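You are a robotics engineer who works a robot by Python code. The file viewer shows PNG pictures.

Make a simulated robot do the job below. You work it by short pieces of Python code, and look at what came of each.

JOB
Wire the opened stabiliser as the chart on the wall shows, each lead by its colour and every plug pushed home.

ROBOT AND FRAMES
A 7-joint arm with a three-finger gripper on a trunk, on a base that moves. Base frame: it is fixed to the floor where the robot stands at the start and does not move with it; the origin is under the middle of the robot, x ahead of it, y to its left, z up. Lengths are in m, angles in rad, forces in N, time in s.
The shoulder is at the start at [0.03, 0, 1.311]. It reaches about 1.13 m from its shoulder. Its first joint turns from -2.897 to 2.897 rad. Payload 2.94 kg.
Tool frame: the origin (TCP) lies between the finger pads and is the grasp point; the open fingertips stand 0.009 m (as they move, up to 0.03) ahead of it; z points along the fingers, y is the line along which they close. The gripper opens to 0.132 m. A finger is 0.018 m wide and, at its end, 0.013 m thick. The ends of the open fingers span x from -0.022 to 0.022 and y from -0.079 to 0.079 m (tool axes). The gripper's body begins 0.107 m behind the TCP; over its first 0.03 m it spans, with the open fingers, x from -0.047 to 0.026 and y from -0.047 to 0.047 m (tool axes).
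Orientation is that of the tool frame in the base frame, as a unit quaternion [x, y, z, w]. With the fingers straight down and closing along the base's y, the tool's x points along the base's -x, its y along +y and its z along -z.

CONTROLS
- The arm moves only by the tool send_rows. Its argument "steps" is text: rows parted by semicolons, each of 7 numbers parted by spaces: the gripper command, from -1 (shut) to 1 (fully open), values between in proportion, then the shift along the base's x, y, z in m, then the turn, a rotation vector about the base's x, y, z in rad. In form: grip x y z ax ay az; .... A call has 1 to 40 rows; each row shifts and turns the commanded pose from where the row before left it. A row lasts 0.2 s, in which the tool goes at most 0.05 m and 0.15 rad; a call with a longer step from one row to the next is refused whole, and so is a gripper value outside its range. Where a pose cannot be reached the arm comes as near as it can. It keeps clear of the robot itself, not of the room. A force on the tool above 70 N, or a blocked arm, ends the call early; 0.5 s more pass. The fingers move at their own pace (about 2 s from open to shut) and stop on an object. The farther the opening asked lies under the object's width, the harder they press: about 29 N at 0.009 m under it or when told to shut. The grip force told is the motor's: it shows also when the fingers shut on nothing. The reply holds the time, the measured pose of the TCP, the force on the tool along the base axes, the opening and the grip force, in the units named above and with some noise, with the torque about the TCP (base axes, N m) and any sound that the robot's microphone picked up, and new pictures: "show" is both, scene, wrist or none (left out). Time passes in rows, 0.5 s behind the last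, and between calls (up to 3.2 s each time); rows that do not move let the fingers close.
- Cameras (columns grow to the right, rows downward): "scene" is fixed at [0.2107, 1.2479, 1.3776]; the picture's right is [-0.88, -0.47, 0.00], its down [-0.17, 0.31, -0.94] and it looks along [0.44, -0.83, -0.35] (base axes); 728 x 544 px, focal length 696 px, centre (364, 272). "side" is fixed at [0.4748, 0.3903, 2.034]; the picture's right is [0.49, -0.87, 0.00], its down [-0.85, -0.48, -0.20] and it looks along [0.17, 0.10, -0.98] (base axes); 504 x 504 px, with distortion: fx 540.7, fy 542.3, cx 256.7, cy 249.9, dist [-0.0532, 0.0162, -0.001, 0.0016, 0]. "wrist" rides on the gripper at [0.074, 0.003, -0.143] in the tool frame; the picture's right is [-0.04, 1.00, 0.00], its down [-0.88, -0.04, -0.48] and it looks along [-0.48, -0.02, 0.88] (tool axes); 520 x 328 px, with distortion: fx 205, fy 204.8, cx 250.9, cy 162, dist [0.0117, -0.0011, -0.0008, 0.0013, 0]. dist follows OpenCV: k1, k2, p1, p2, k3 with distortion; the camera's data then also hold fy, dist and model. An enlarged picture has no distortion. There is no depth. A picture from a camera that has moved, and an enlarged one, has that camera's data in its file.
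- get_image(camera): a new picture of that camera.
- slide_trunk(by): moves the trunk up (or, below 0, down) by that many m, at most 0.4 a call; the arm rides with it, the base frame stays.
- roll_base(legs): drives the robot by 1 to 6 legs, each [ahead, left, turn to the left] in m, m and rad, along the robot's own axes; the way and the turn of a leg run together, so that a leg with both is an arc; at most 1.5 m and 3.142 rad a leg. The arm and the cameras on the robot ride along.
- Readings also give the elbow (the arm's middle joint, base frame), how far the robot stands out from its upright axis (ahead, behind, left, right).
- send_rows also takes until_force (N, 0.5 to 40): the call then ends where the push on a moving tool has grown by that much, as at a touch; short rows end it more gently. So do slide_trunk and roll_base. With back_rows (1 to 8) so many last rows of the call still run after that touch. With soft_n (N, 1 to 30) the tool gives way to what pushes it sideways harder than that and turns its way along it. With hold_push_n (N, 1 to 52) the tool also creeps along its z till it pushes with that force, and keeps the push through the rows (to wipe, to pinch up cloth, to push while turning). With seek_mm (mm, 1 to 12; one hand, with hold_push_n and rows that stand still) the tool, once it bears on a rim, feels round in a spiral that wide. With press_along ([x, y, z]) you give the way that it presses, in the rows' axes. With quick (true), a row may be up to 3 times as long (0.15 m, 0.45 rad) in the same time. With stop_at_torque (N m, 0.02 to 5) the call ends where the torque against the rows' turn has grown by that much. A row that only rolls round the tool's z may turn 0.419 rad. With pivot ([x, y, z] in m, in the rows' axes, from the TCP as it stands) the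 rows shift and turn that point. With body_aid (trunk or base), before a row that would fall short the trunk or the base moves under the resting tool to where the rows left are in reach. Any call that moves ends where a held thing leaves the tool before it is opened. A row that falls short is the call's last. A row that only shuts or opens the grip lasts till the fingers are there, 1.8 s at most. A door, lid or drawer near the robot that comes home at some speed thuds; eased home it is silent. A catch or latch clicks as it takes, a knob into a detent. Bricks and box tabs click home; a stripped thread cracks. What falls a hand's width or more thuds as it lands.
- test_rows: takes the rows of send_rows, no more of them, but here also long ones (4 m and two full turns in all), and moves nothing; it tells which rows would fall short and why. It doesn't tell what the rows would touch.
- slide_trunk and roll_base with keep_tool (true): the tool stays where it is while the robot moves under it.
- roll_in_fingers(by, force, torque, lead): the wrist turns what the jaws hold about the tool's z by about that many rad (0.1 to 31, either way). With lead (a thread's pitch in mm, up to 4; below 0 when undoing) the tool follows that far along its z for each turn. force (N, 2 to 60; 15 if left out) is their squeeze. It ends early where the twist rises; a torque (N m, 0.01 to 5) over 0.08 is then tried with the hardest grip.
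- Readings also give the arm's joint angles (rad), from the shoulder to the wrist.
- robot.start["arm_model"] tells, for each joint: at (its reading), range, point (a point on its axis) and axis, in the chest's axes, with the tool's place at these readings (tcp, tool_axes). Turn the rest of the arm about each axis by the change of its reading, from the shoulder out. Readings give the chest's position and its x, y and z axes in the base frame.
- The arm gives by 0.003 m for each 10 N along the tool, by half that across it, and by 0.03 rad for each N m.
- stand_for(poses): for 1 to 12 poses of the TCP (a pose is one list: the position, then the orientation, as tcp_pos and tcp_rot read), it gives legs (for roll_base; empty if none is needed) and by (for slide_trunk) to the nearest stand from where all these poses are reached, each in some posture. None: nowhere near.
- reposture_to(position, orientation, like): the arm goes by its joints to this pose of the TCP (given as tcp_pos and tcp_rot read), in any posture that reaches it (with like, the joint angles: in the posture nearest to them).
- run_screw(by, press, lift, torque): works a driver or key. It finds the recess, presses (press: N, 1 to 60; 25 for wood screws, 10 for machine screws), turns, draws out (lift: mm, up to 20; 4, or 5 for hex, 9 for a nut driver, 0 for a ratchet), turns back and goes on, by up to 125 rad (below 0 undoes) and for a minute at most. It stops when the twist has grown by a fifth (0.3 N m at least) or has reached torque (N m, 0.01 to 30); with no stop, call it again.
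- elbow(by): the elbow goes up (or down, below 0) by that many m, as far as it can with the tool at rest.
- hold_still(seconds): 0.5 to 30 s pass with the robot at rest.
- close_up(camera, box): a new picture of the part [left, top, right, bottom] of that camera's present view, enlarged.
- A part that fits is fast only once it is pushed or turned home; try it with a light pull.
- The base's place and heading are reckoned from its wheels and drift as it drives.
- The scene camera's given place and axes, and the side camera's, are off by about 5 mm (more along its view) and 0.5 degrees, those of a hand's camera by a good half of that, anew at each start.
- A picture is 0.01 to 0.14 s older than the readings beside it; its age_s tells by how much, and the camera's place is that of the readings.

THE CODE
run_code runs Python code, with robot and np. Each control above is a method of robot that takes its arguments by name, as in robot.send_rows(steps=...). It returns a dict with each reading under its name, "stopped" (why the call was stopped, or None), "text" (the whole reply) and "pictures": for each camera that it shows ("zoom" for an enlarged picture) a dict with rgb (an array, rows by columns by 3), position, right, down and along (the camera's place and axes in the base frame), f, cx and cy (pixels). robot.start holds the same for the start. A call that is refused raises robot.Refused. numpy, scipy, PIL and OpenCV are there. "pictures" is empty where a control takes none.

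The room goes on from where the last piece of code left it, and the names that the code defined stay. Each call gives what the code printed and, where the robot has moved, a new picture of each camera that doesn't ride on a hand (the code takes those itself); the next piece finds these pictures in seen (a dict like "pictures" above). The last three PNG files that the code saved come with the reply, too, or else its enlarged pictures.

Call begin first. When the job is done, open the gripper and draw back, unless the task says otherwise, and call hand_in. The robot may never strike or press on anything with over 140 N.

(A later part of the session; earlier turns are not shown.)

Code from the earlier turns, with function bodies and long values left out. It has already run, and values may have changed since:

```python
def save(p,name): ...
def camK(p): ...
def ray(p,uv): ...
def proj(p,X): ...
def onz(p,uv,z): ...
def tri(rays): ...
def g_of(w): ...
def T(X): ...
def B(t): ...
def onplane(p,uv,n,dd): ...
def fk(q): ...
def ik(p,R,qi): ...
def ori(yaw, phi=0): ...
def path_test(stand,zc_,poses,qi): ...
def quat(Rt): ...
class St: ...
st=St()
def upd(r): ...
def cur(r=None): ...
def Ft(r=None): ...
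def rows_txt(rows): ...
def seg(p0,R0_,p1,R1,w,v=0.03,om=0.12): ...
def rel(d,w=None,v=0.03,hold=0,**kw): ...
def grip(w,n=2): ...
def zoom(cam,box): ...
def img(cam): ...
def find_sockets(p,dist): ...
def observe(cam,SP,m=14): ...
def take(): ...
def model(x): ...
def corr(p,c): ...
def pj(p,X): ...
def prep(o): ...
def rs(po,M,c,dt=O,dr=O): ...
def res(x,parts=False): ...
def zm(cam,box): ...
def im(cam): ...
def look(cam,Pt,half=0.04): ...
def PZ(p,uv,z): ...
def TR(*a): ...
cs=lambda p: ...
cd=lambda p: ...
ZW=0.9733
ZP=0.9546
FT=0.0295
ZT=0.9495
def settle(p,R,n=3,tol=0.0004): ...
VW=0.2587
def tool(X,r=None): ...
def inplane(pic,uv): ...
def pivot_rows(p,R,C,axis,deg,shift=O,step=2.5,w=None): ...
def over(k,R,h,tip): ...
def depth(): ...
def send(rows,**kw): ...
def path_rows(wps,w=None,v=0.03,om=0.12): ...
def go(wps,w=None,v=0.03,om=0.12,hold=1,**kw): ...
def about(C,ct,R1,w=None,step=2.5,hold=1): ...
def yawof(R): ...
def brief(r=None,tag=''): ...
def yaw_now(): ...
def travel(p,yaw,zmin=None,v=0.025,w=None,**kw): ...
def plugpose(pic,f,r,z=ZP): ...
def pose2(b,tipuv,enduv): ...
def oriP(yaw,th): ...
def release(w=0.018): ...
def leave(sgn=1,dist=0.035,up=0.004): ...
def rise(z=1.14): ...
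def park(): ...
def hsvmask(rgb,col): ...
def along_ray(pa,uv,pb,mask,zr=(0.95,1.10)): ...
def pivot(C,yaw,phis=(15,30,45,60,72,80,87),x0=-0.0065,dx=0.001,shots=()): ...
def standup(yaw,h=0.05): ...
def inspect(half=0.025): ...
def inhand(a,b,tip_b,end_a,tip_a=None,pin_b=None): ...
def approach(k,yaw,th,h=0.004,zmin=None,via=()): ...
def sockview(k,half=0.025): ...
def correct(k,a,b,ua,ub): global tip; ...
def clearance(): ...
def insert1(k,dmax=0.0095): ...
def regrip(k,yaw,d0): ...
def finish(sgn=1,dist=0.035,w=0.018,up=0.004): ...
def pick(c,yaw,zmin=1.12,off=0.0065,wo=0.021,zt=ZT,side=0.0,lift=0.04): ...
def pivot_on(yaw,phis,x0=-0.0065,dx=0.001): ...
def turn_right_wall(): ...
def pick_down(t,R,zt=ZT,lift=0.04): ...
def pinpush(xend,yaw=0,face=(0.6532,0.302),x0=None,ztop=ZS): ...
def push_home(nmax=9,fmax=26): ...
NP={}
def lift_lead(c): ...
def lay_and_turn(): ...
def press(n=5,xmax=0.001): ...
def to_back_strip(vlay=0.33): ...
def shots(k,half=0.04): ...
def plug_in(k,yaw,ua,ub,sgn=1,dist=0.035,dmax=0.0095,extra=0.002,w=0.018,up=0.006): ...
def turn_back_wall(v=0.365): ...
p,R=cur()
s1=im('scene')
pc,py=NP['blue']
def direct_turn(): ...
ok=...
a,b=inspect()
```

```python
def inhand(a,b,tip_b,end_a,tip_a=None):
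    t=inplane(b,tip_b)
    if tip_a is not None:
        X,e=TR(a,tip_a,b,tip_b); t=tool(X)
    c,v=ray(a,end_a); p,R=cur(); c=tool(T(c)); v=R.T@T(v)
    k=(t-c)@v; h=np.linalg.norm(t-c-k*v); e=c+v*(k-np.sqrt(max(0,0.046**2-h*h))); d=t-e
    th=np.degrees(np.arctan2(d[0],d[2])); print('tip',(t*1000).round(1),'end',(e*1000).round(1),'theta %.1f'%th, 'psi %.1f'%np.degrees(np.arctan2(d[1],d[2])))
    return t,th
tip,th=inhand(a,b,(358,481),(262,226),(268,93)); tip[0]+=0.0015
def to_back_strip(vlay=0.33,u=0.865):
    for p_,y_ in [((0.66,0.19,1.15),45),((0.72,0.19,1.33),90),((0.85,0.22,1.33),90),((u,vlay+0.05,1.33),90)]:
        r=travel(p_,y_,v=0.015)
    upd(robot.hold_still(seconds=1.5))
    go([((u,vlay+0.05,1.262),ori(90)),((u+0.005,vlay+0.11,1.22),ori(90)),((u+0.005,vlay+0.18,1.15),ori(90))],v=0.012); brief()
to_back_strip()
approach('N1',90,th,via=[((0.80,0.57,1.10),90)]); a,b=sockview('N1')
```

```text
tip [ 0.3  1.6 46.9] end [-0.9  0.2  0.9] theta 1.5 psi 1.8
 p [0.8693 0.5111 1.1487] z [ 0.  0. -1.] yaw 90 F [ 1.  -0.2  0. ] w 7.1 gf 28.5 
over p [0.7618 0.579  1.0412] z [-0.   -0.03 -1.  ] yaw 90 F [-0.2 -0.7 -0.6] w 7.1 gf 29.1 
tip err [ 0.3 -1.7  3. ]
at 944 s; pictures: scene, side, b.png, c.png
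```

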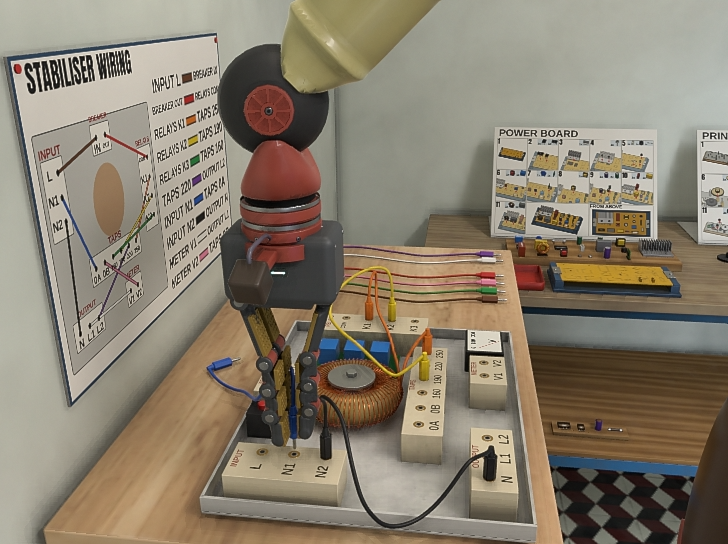

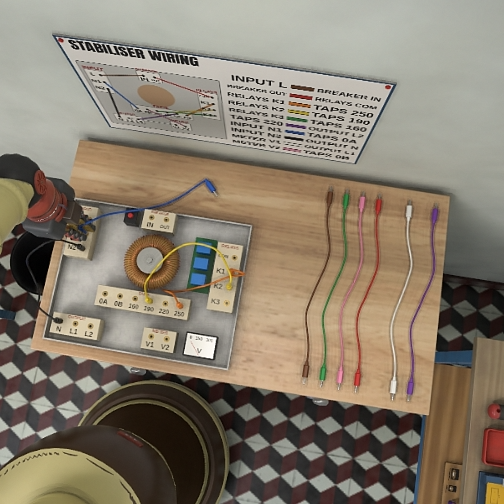

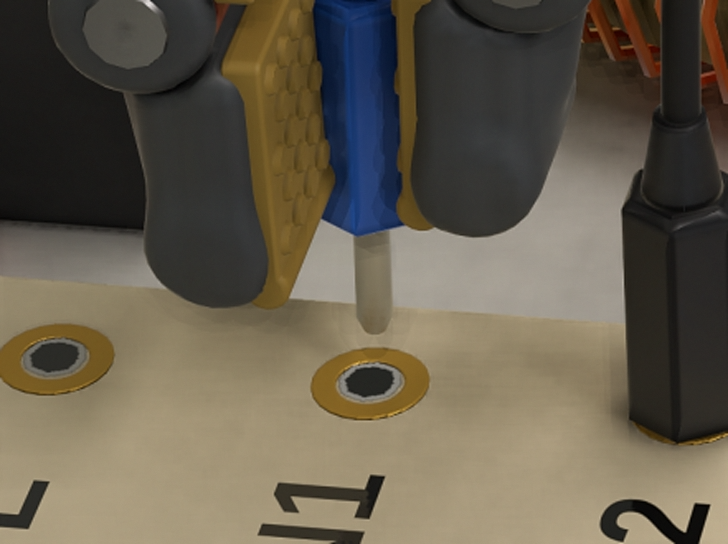

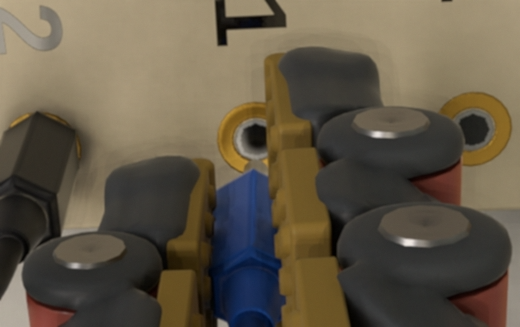

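```python
def plug_direct(k,ua,ub,sgn=1,dist=0.035,w=0.018,up=0.006):
    correct(k,a,b,ua,ub)
    d0=insert1(k,dmax=0.007)
    if d0<0.005: print('not in'); return False
    ok=push_home(); print('home',ok,'depth %.1f'%(depth()*1000))
    if ok:
        release(w)
        if dist: ok=leave(sgn,dist,up)
    return ok
ok=plug_direct('N1',(256,165),(374,331),dist=0.042); shots('N1')
if ok: rise(); park(); a=look('side',(0.885,0.37,ZP),0.07); save(a,'a.png')
```

```text
tip-sock [-0.5 -1.5  4.6] [0.0002 0.0002] tool [ 1.9  0.9 45.3]
now [-0.  -0.   2.1]
  d -0.0 clr 15.9 [ 0.1 -0.1] F [0.6 1.6 0. ] 
  d 1.4 clr 14.5 [0.4 0.6] F [-2.4 -0.4  3.3] 
  d 4.4 clr 11.6 [0.1 0.9] F [-1.1  1.9  4.1] 
  d 8.5 clr 7.5 [0.4 1. ] F [-1.6  2.5  4. ] 
   >> ['heard: snap']
  push dz/F 0.1/8 -0.8/10 6.3/11 6.4/14 6.4/15 6.4/21 Fxy [-7.6  3.3] clr 1.1
home True depth 14.9
open p [0.7621 0.5822 1.0242] z [-0.01 -0.03 -1.  ] yaw 90 F [ 1.1 -0.6  0.1] w 17.1 gf 0.1 
side p [0.7609 0.6246 1.0275] z [-0.   -0.03 -1.  ] yaw 90 F [ 0.1 -0.3  0. ] w 17.5 gf 0.0 
rise p [0.7603 0.6228 1.1396] z [-0.   -0.03 -1.  ] yaw 90 F [-0.7  0.2 -0.6] w 17.5 gf 0.1
at 966 s; pictures: scene, side, b.png, c.png, a.png
```

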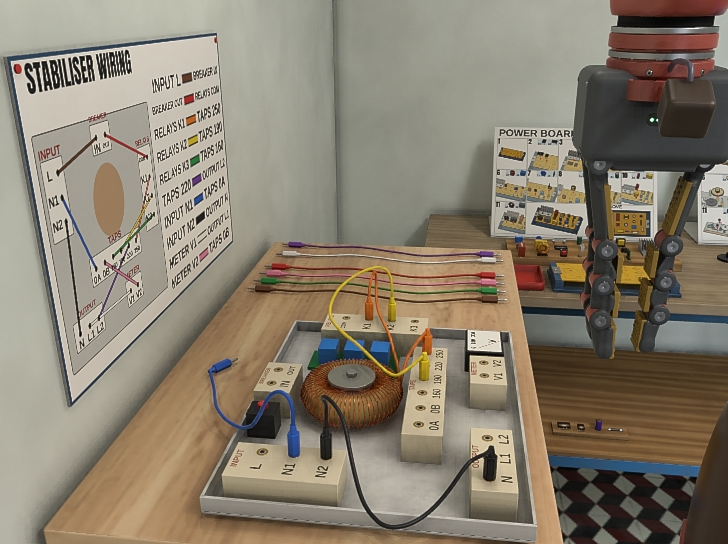

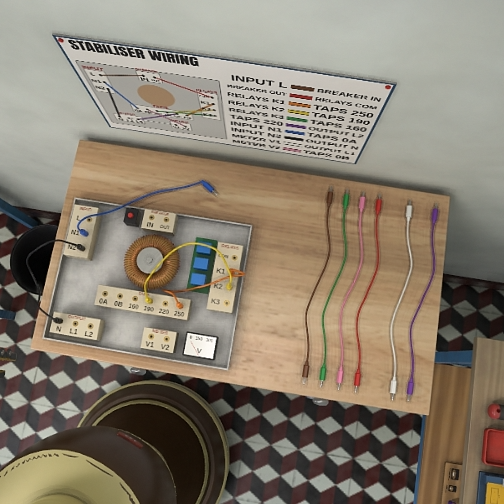

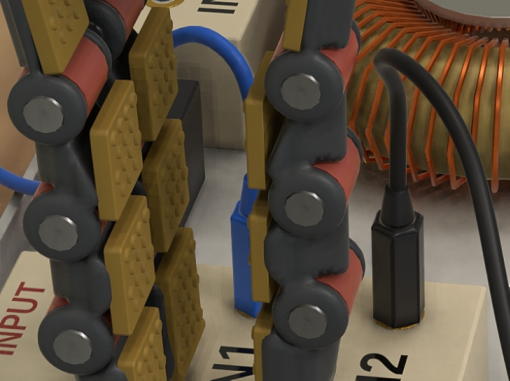

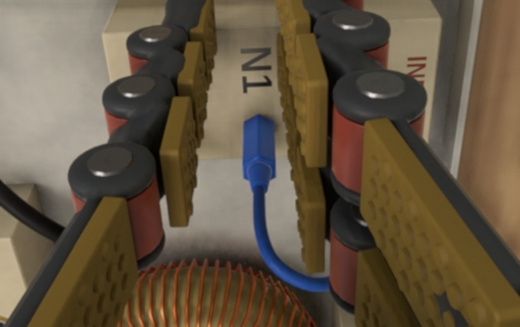

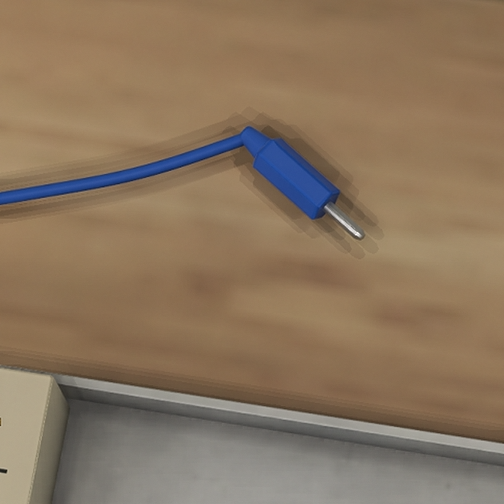

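```python
pc,py=plugpose(a,(326,206),(264,150))
def back_B(pc,py,side=0.0):
    travel((0.84,0.42,1.16),py,zmin=1.16)
    ok=pick(pc,py,zmin=1.10,wo=0.019,side=side)
    if ok:
        travel((0.855,0.40,1.10),py,v=0.015,until_force=4); travel((0.845,0.39,1.10),90,v=0.015); travel((0.8365,0.372,1.035),90,v=0.012,until_force=4)
        ok=turn_back_wall()
    if ok: travel((0.83,0.39,1.075),180,v=0.015)
    return ok
ok=back_B(pc,py); a,b=inspect(0.03)
```

```text
plug len 24.1 [0.9081 0.362  0.9546] yaw 236.2
table p [0.9041 0.3561 0.9768] z [-0. -0. -1.] yaw 236 F [ 0.3 -0.4  1.2] w 19.3 gf 0.1 STOP:stopped in row 9: the force on the tool changed by as much a
odd height
at 978 s; pictures: scene, side, b.png, c.png
```

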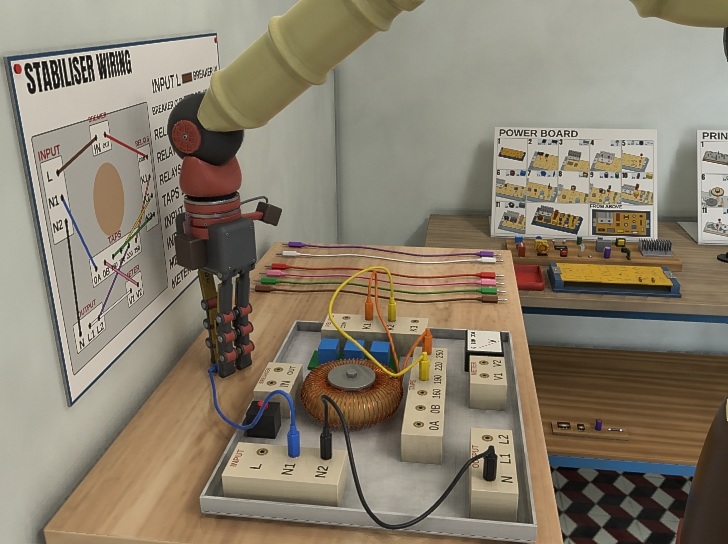

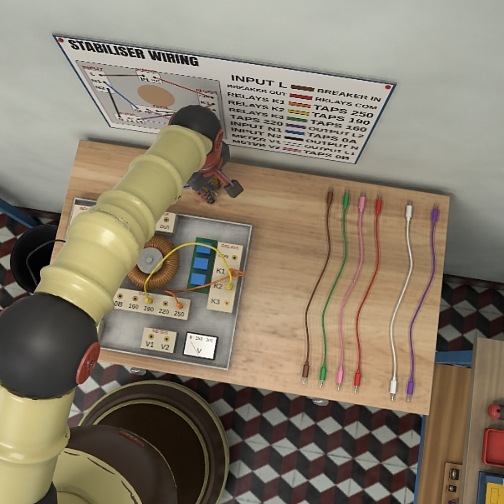

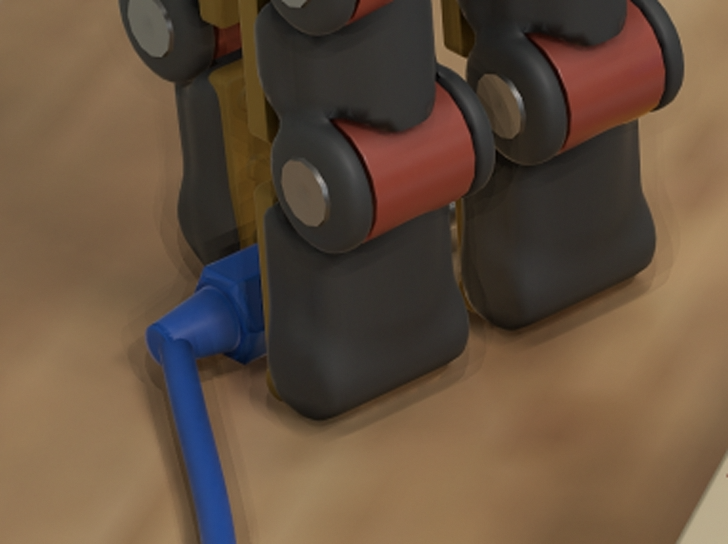

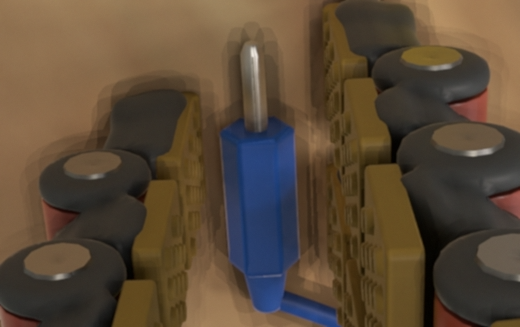

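```python
def pick(c,yaw,zmin=1.12,off=0.0065,wo=0.021,zt=ZT,side=0.0,lift=0.04):
    R=ori(yaw); t=np.array([c[0],c[1],0])+R[:,0]*off+R[:,1]*side
    travel(t+[0,0,zt+0.06],yaw,zmin=zmin,w=wo)
    r=go([(t+[0,0,zt+FT+0.005],R)],v=0.004,until_force=4)
    if r['stopped']: brief(tag='EARLY'); return False
    r=rel([0,0,-0.011],v=0.001,until_force=2.5); brief(tag='table'); z=cur()[0][2]
    if not -0.004<z-zt-FT<0.0018: print('odd height'); return False
    go([(t+[0,0,z+0.0007],R)],hold=0)
    grip(0.004,3); print('grip',st.r['grip_width'])
    if not 0.0093<st.r['grip_width']<0.0125: return False
    r=rel([0,0,lift],v=0.005,until_force=6); return not r['stopped']
rel([0,0,0.0007]); grip(0.004,3); brief()
ok=0.0093<st.r['grip_width']<0.0125
if ok:
    rel([0,0,0.04],v=0.005,until_force=6)
    travel((0.855,0.40,1.10),py,v=0.015,until_force=4); travel((0.845,0.39,1.10),90,v=0.015); travel((0.8365,0.372,1.035),90,v=0.012,until_force=4)
    ok=turn_back_wall()
if ok: travel((0.83,0.39,1.075),180,v=0.015)
print(st.r['joint angles']); a,b=inspect(0.03)
```

```text
p [0.904  0.3562 0.977 ] z [ 0. -0. -1.] yaw 236 F [-0.2  0.1  0. ] w 11.7 gf 16.4 
wall [-6.5  0.4 24.4] p [0.8355 0.3717 1.0032] z [ 0. -0. -1.] yaw 90 F [1.5 0.1 0.5] w 11.7 gf 17.0 STOP:stopped in row 12: the force on the tool changed by as much 
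  phi 20 [-7.2 -0.1 25.7] F [-1.   0.2  3. ] w 11.7 7.1 
  phi 40 [-6.8 -1.3 25.4] F [1.3 2.1 3.4] w 11.7 7.4 
  phi 55 [-7.7 -0.2 25.7] F [1.6 1.  4. ] w 11.7 7.7 
  phi 67 [-7.5 -0.  26.5] F [2.4 0.4 6. ] w 11.7 7.2 
  phi 76 [-6.1  0.3 25.8] F [ 2.7 -0.7  5.8] w 11.2 7.1 
  press [-5.7  0.5 25.5] F [ 4.5 -0.4  6.8] w 11.2 7.3
  press [-1.9 -0.7 25.1] F [ 6.1 -1.3  5.4] w 10.5 5.1
  press [ 0.3 -0.7 24.7] F [ 7.4 -0.3  4.1] w 10.0 5.1
up p [0.8334 0.3648 1.0513] z [ 0. -0. -1.] yaw 90 F [-0.7 -0.5 -0.2] w 10.0 gf 28.9 
[-0.162, 0.412, 0.276, 1.475, -0.007, 0.974, -0.176]
at 1022 s; pictures: scene, side, a.png, b.png, c.png
```

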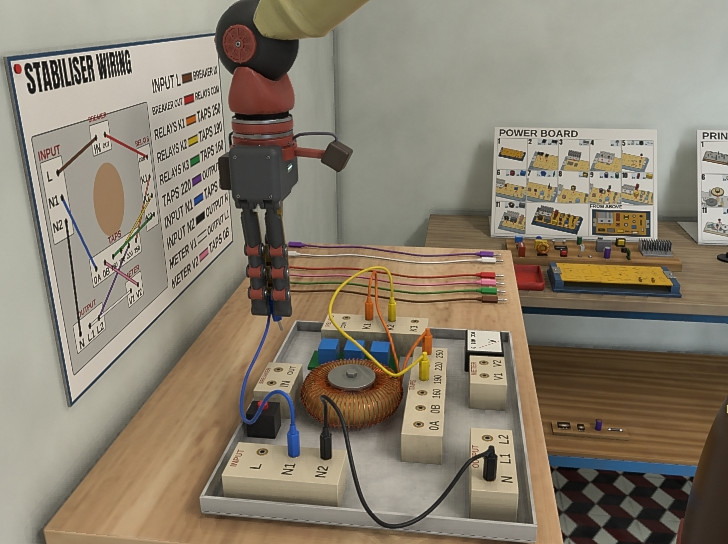

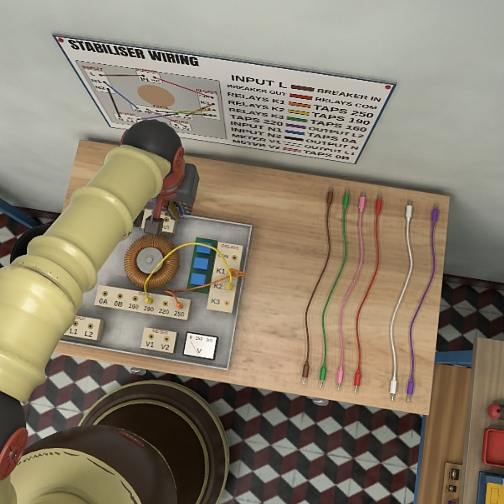

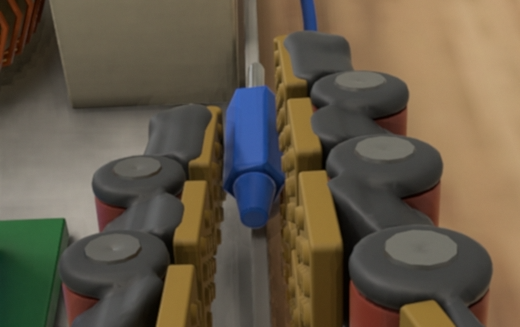

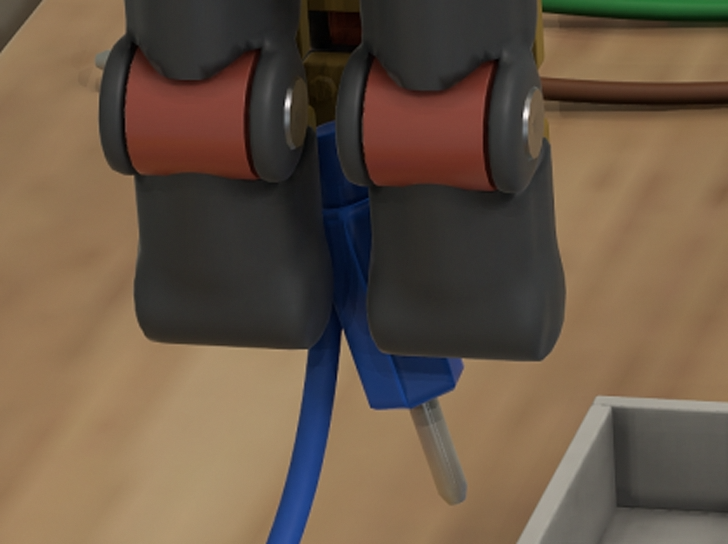

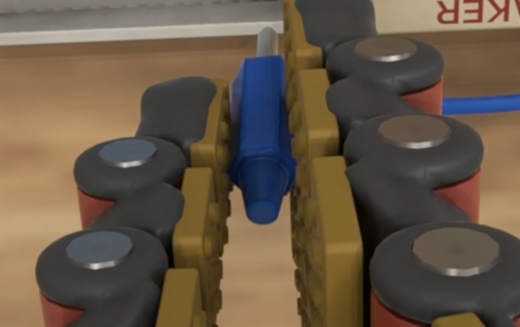

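```python
tip,th=inhand(a,b,(458,503),(262,211),(268,29)); pose2(b,(458,503),(421,402))
approach('0A',195,th,via=[((0.80,0.46,1.19),200),((0.68,0.44,1.23),215),((0.585,0.40,1.14),225),((0.61,0.47,1.11),205)]); print(st.r['joint angles']); a,b=sockview('0A',0.03)
```

```text
tip [10.1  1.9 51.9] end [-1.7  0.2  7.5] theta 15.0 psi 2.2
tip [ 9.2 -0.  52.8] end [ 5.6 -0.  40.5] len 12.8 theta 16.2 centre [ 1.9 -0.  27.8]
over p [0.6494 0.5151 1.0461] z [ 0.25  0.07 -0.97] yaw 195 F [ 0.4 -0.1  0.6] w 10.0 gf 29.1 
tip err [-0.4 -0.4  2. ]
[-0.321, -0.141, 0.524, 2.103, 0.18, 0.407, -0.438]
at 1048 s; pictures: scene, side, b.png, c.png
```

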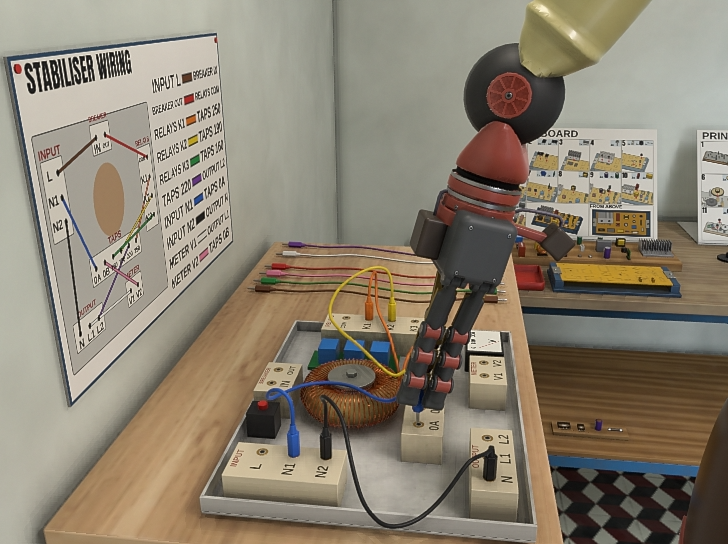

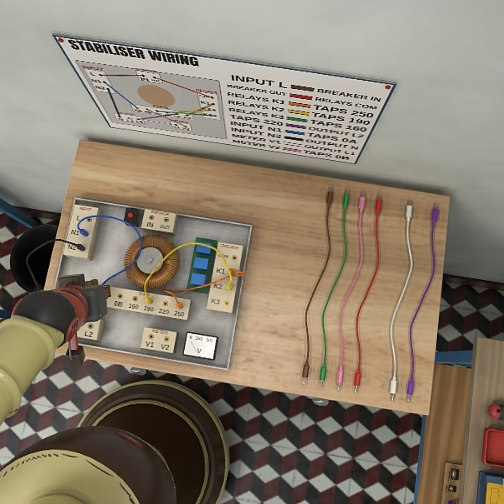

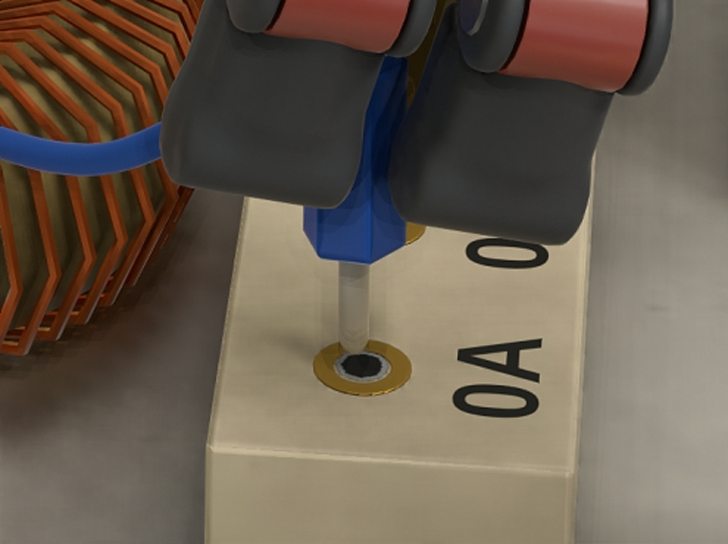

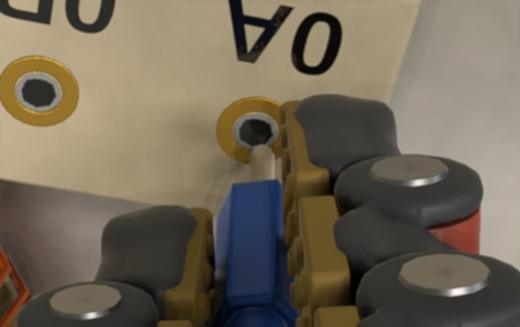

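```python
ok=plug_in('0A',190,(262,150),(355,349),dist=0.035,dmax=0.008); shots('0A')
```

```text
tip-sock [1.  0.7 2.7] [0.0003 0.0003] tool [ 8.4  2.7 51.7]
now [-1.1 -0.9  0.3]
  d 2.1 clr 16.5 [-0.3  0.4] F [ 1.   0.6 -0.2] 
  d 5.3 clr 13.3 [-0.2  1. ] F [0.4 0.4 3.1] 
  d 7.7 clr 10.9 [0.9 0.4] F [ 0.5 -1.2  2.6] 
  d 7.6 clr 10.9 [-0.6 -1. ] F [0.8 1.4 5.3] 
  d 8.9 clr 9.6 [0.2 0.6] F [-1.2  0.7  7.8] 
regrip p [0.653  0.5159 1.0329] z [-0.01 -0.   -1.  ] yaw 190 F [0.6 0.2 0.9] w 16.0 gf 0.1 
grip p [0.6529 0.5157 1.0334] z [-0.01 -0.   -1.  ] yaw 190 F [ 0.1 -0.1 -0.1] w 7.7 gf 29.6 
   >> ['heard: snap']
  push dz/F 0.0/6 1.0/10 5.7/10 5.7/16 5.7/20 Fxy [-4.1  2.6] clr 6.8
home True
open p [0.6542 0.5169 1.0277] z [-0.01 -0.01 -1.  ] yaw 190 F [ 0.5 -0.3 -0.6] w 17.7 gf 0.1 
side p [0.6195 0.5118 1.0327] z [-0.    0.01 -1.  ] yaw 190 F [-0.7 -0.6 -1.1] w 17.7 gf 0.1
at 1067 s; pictures: scene, side, a.png, b.png, c.png
```

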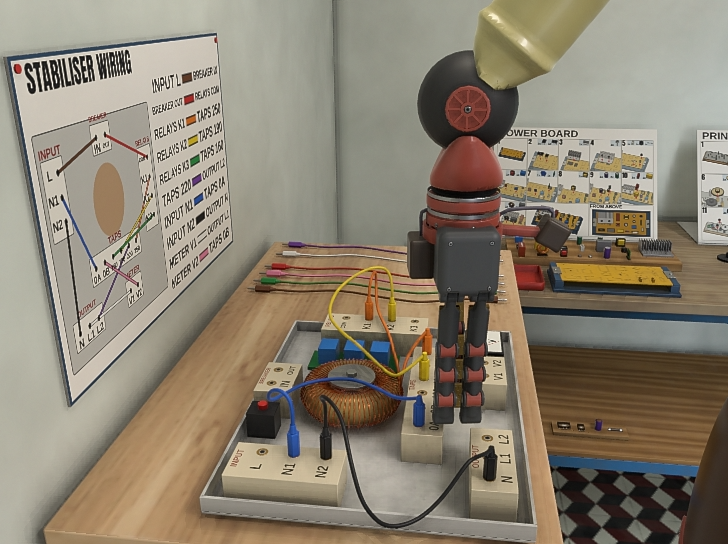

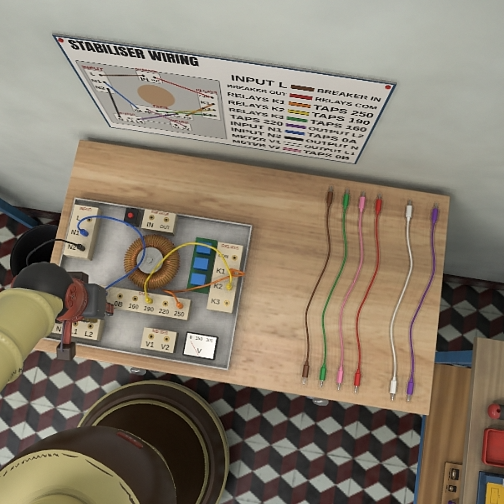

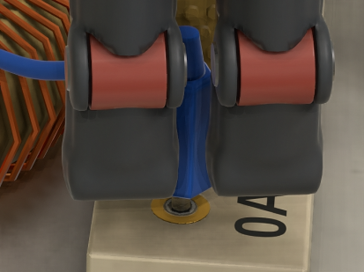

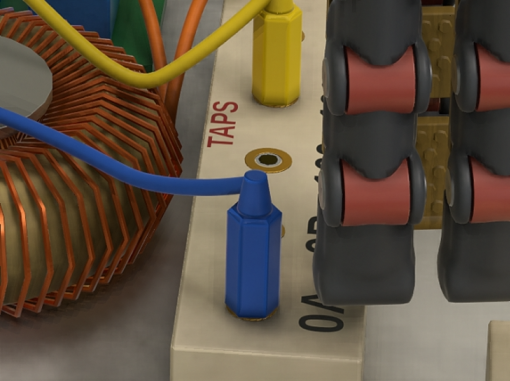

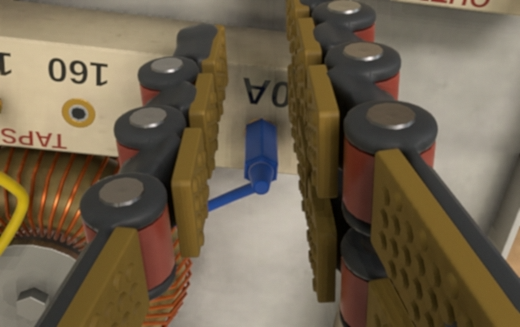

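```python
ok=rise(1.16)
if ok:
    park(); z_=look('side',(0.79,0.51,1.0),0.09); save(z_,'d.png')
    pc,py=NP['brown']; ok=pick(pc,py,zmin=1.17,wo=0.019)
if ok:
    travel((0.58,0.16,1.09),150,zmin=1.07,v=0.02); travel((0.59,0.21,1.10),100,v=0.02); travel((0.62,VW,1.03),0,zmin=1.08,v=0.02)
    ok=turn_right_wall()
save(z_,'a.png'); a,b=inspect()
```

```text
rise p [0.6215 0.512  1.1586] z [-0.    0.01 -1.  ] yaw 190 F [-0.8 -0.4  0.3] w 17.7 gf 0.1 
table p [0.5631 0.1078 0.9787] z [-0.  0. -1.] yaw 180 F [-0.1 -0.4  0.1] w 18.3 gf 0.0 STOP:stopped in row 7: the force on the tool changed by as much a
grip 0.0113
wall [-5.6  1.8 24.5] p [0.6206 0.2605 1.0033] z [-0. -0. -1.] yaw 0 F [0.5 0.  2.2] w 11.3 gf 17.3 STOP:stopped in row 10: the force on the tool changed by as much 
  phi 20 [-5.7  0.5 25. ] F [-0.6  0.5  1.5] w 11.3 6.7 
  phi 40 [-6.5  1.9 24.1] F [-0.4  0.3  1. ] w 11.3 5.7 
  phi 60 [-5.2  1.  23.1] F [ 0.1 -0.6  1.1] w 10.4 4.7 
  phi 74 [-6.5 -0.1 24. ] F [0.2 0.2 0.3] w 10.0 4.4 
  phi 84 [-4.5 -0.5 23.9] F [1.3 0.1 1.2] w 10.0 4.7 
  press [-5.  -0.7 23.8] F [ 1.8 -0.2  3.5] w 10.0 4.4
  press [-2.7 -0.4 23.5] F [ 0.5 -0.2  2.8] w 10.0 3.6
  press [ 0.   0.4 23.2] F [1.1 1.  3.8] w 10.0 4.7
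  press [ 0.7  0.1 22.8] F [ 0.6 -1.   3.8] w 10.0 4.3
  press [ 4.  -0.4 24.2] F [1.1 0.4 8.7] w 10.8 4.1
up p [0.6144 0.2596 1.0515] z [ 0. -0. -1.] yaw 360 F [-0.   0.4  0.2] w 10.0 gf 29.0
at 1123 s; pictures: scene, side, a.png, b.png, c.png
```

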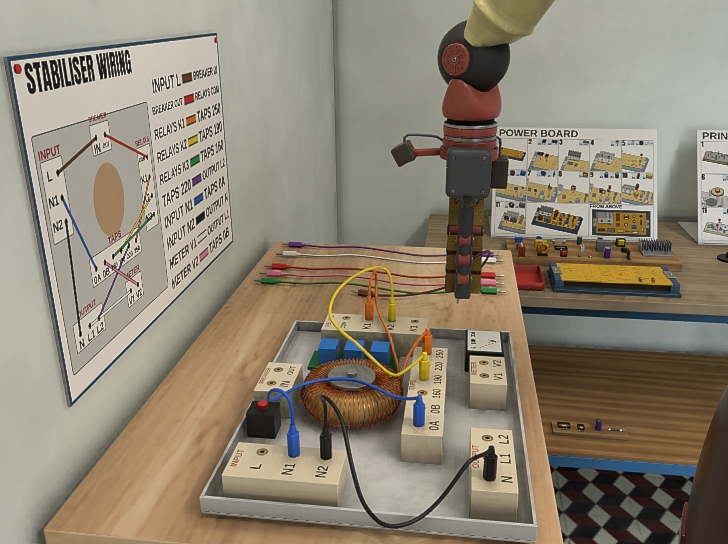

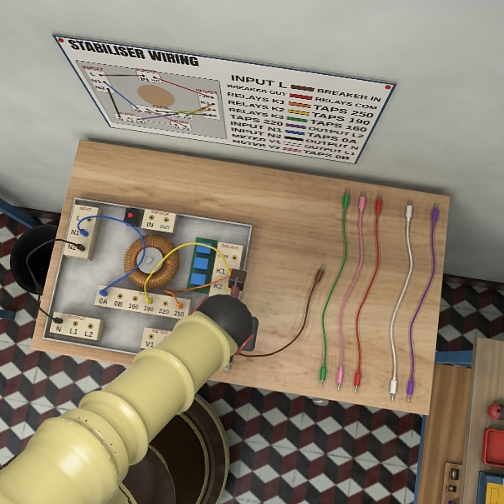

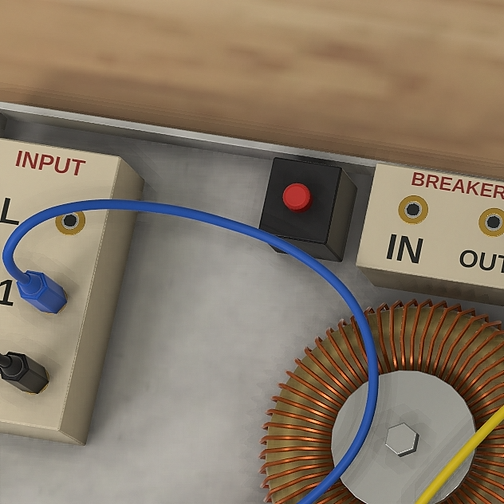

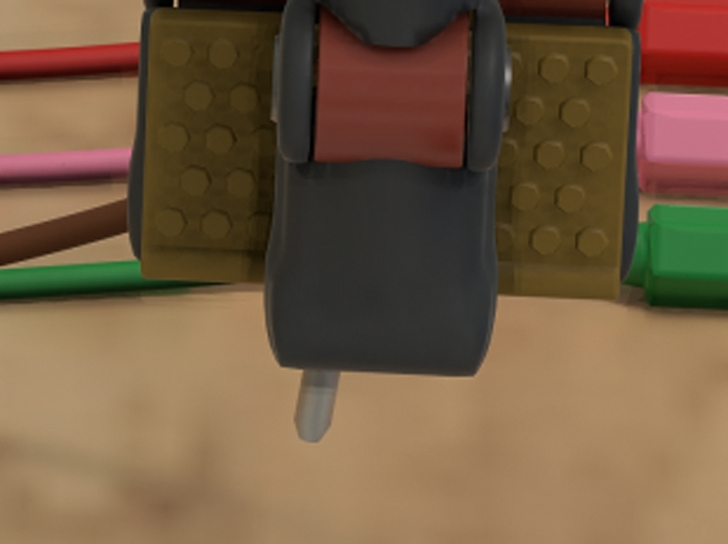

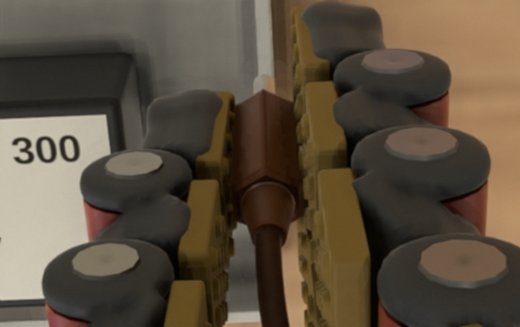

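```python
tip,th=inhand(a,b,(311,442),(270,232),(265,78)); tip[0]+=0.0015
to_back_strip(vlay=0.35,u=0.86)
approach('L',90,th,via=[((0.82,0.60,1.11),90),((0.80,0.605,1.075),90)]); a,b=sockview('L')
```

```text
tip [ 4.6  1.  43. ] end [ 0.3  1.5 -2.8] theta 5.4 psi -0.7
 p [0.8641 0.5306 1.149 ] z [ 0.  0. -1.] yaw 90 F [ 0.7 -0.4  0.1] w 10.0 gf 28.9 
over p [0.7921 0.5794 1.038 ] z [-0.   -0.09 -1.  ] yaw 90 F [0.4 0.1 2. ] w 10.0 gf 28.9 
tip err [0.  0.4 3.4]
at 1152 s; pictures: scene, side, b.png, c.png
```

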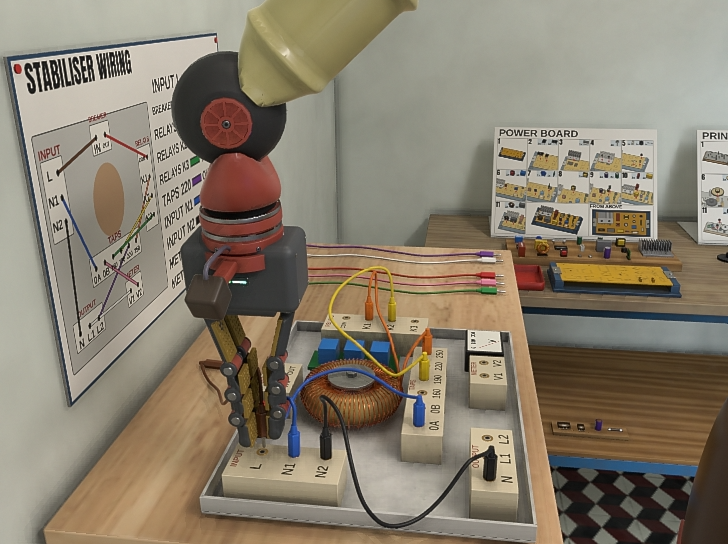

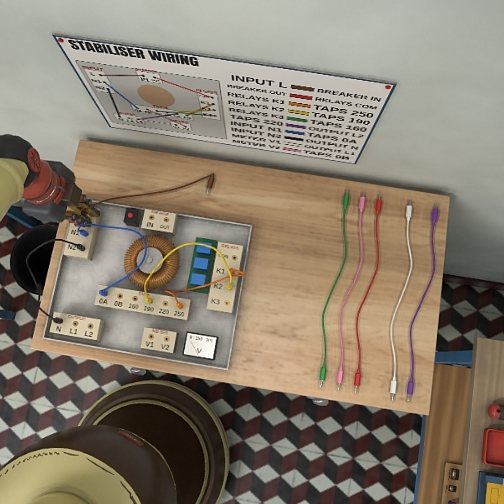

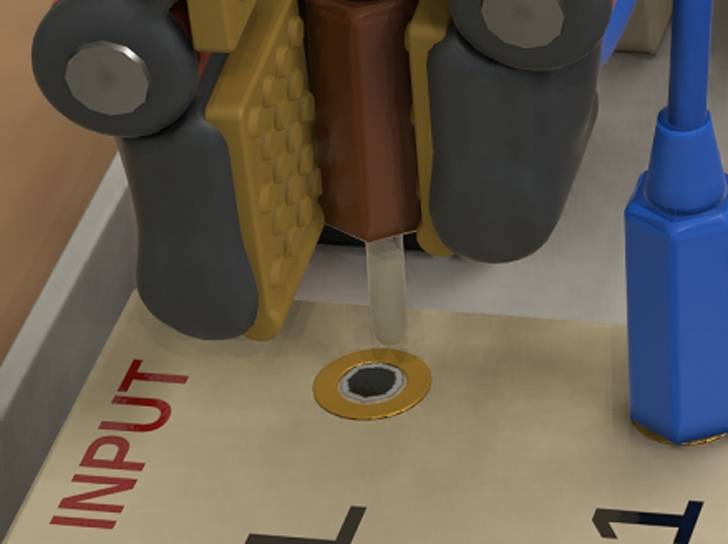

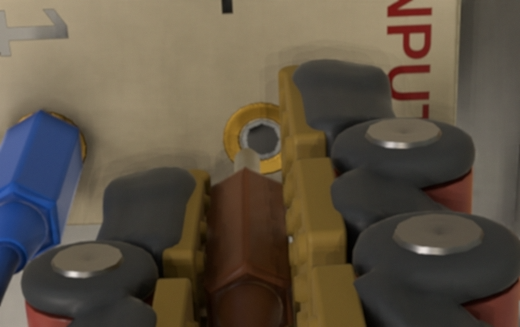

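```python
ok=plug_in('L',90,(247,153),(390,341),dist=0.042); shots('L')
if ok: rise(); park(); a=look('side',(0.885,0.37,ZP),0.07); save(a,'a.png')
```

```text
tip-sock [-1.9 -0.1  4.5] [0.0001 0.0001] tool [ 5.5 -0.9 41.9]
now [0.6 0.3 1.8]
  d 0.7 clr 10.8 [0.5 0.7] F [ 1.3 -0.4  0.7] 
  d 2.8 clr 8.7 [ 1.3 -0.2] F [-0.3 -1.   2.9] 
  d 4.8 clr 6.7 [-0.2 -0. ] F [-2.4  0.1  3.6] 
  d 8.1 clr 3.4 [-1.1  0.5] F [-2.  -1.5  3.9] 
  d 9.1 clr 2.4 [-0.8 -1.4] F [-2.2 -3.3  6.5] 
  d 10.2 clr 1.3 [ 0.2 -0.3] F [-3.  -2.2  8. ] 
regrip p [0.794  0.5801 1.0314] z [ 0. -0. -1.] yaw 90 F [ 0.1 -0.5 -0.1] w 15.5 gf 0.0 
grip p [0.7931 0.5825 1.0308] z [-0. -0. -1.] yaw 90 F [-0.6 -0.1  0.1] w 7.3 gf 29.2 
   >> ['heard: snap']
  push dz/F 0.0/3 0.9/10 3.3/8 5.5/10 5.5/14 5.6/19 Fxy [-8.8  0.4] clr 4.4
home True
open p [0.7916 0.5818 1.0265] z [ 0.   -0.01 -1.  ] yaw 90 F [ 1.  -0.9 -0. ] w 17.1 gf 0.1 
side p [0.789  0.6231 1.0293] z [ 0.   -0.01 -1.  ] yaw 90 F [ 0.7  0.3 -0.2] w 17.7 gf 0.1 
rise p [0.7889 0.6238 1.1408] z [ 0.   -0.01 -1.  ] yaw 90 F [-0.1 -0.3 -0.8] w 17.7 gf 0.0
at 1182 s; pictures: scene, side, b.png, c.png, a.png
```

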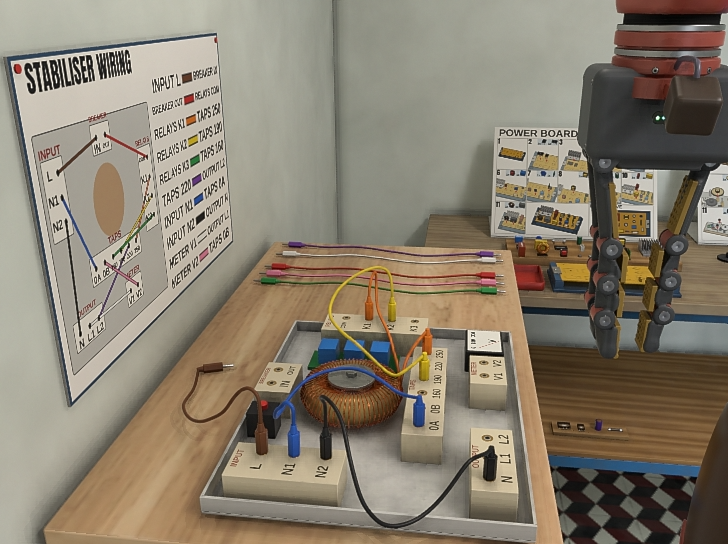

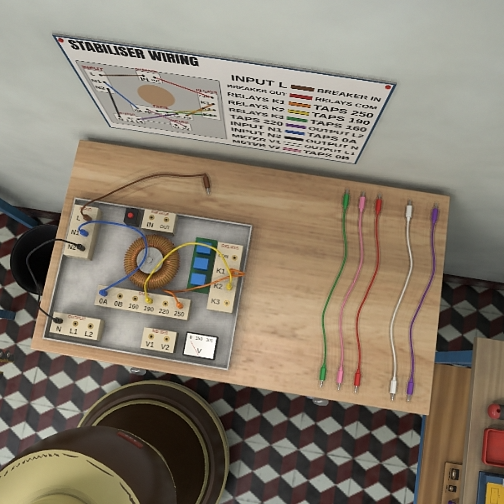

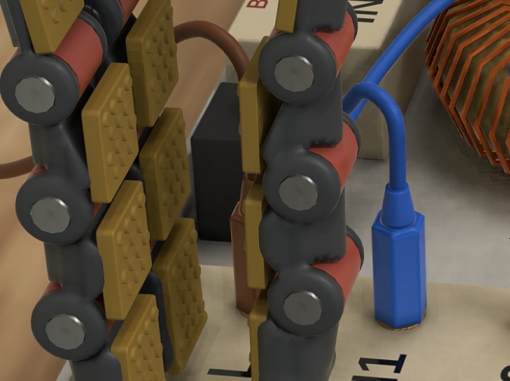

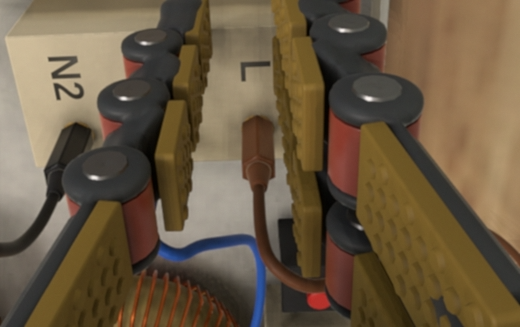

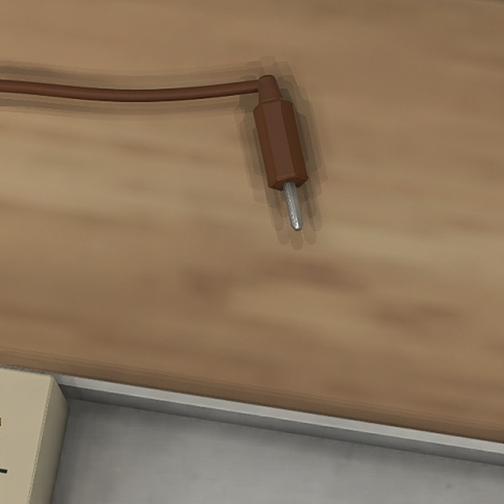

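```python
pc,py=plugpose(a,(289,184),(271,102))
ok=back_B(pc,py); a,b=inspect(0.03)
```

```text
plug len 24.7 [0.9176 0.368  0.9546] yaw 201.9
table p [0.9122 0.3644 0.9796] z [-0.  0. -1.] yaw 202 F [ 0.3 -1.2 -0.3] w 18.9 gf 0.0 STOP:stopped in row 5: the force on the tool changed by as much a
grip 0.0117
wall [-6.7 -1.4 24.6] p [0.8375 0.3718 1.0034] z [-0. -0. -1.] yaw 90 F [-1.1 -0.6  0.6] w 11.7 gf 16.8 STOP:stopped in row 11: the force on the tool changed by as much 
  phi 20 [-7.9 -1.6 25.2] F [-0.7  0.5  3.8] w 11.7 6.8 
  phi 40 [-7.  -1.3 24.6] F [ 0.9 -0.1  3.2] w 11.4 6.2 
  phi 55 [-7.8 -0.2 24.8] F [0.8 0.5 2.4] w 10.4 4.0 
  phi 67 [-4.8 -0.2 25.1] F [-0.6  0.1  5. ] w 9.9 4.4 
  phi 76 [-6.9 -0.5 23.4] F [-0.8  0.5  4.1] w 9.9 5.1 
  press [-5.3 -0.1 25.1] F [0.6 0.5 6.5] w 9.9 5.3
  press [-5.5  0.2 25. ] F [-2.6  1.5  8.5] w 10.4 5.4
up p [0.8368 0.3649 1.0502] z [ 0.    0.01 -1.  ] yaw 90 F [-0.1  0.6 -0.1] w 10.1 gf 28.6
at 1235 s; pictures: scene, side, a.png, b.png, c.png
```

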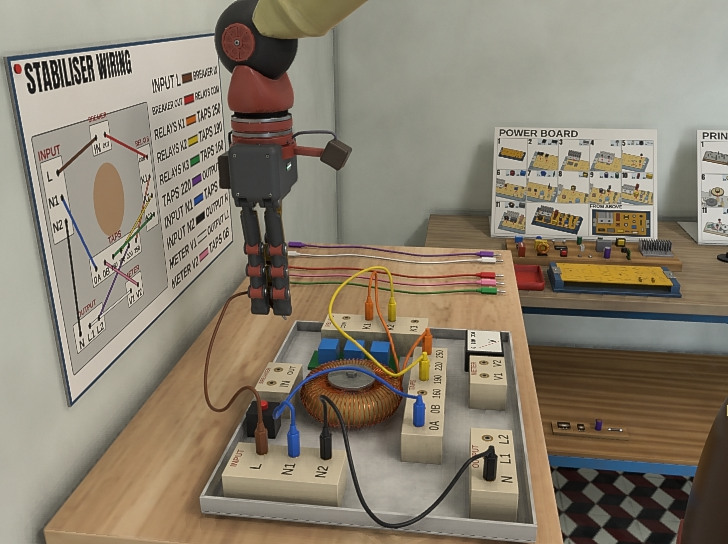

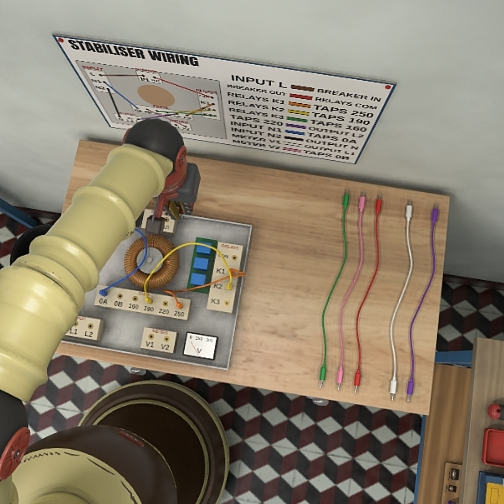

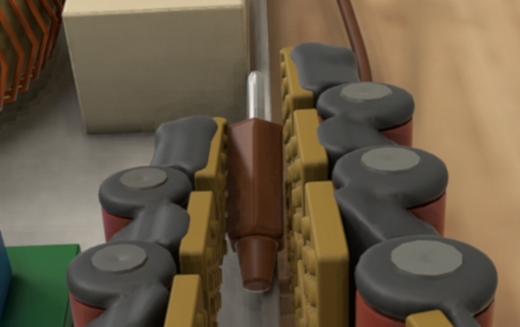

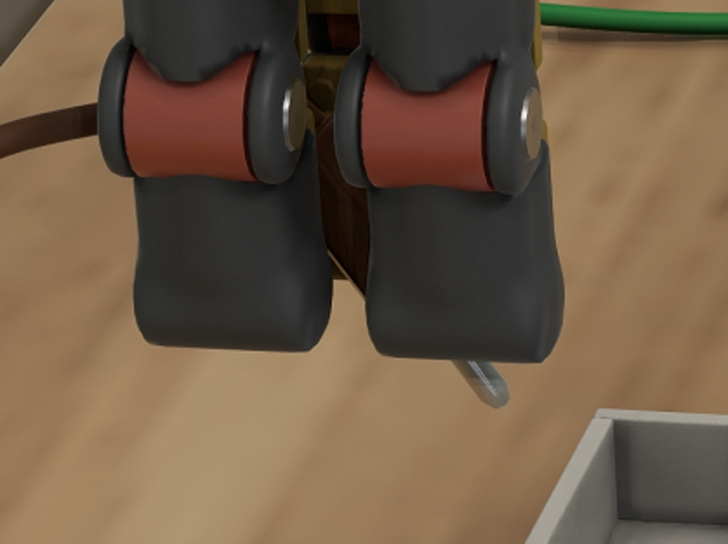

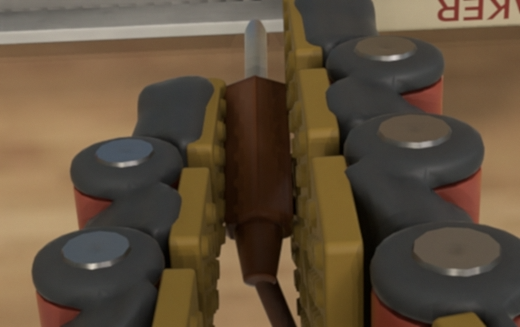

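```python
tip,th=inhand(a,b,(503,406),(260,276),(256,21))
pinpush(0.0045,yaw=180,face=(0.8393,0.375),ztop=ZW); rel([0,0,0.03]); a,b=inspect()
```

```text
tip [15.3  0.1 40.6] end [-9.1 -0.5  1.6] theta 32.1 psi 0.8
push p [0.8473 0.3738 1.0045] z [ 0.  0. -1.] yaw 180 F [ 1.3 -1.3 -0.1] w 10.1 gf 5.5 
push p [0.8434 0.3742 1.0059] z [ 0.  0. -1.] yaw 180 F [ 1.8 -0.  -0.2] w 10.1 gf 5.4
at 1248 s; pictures: scene, side, b.png, c.png
```

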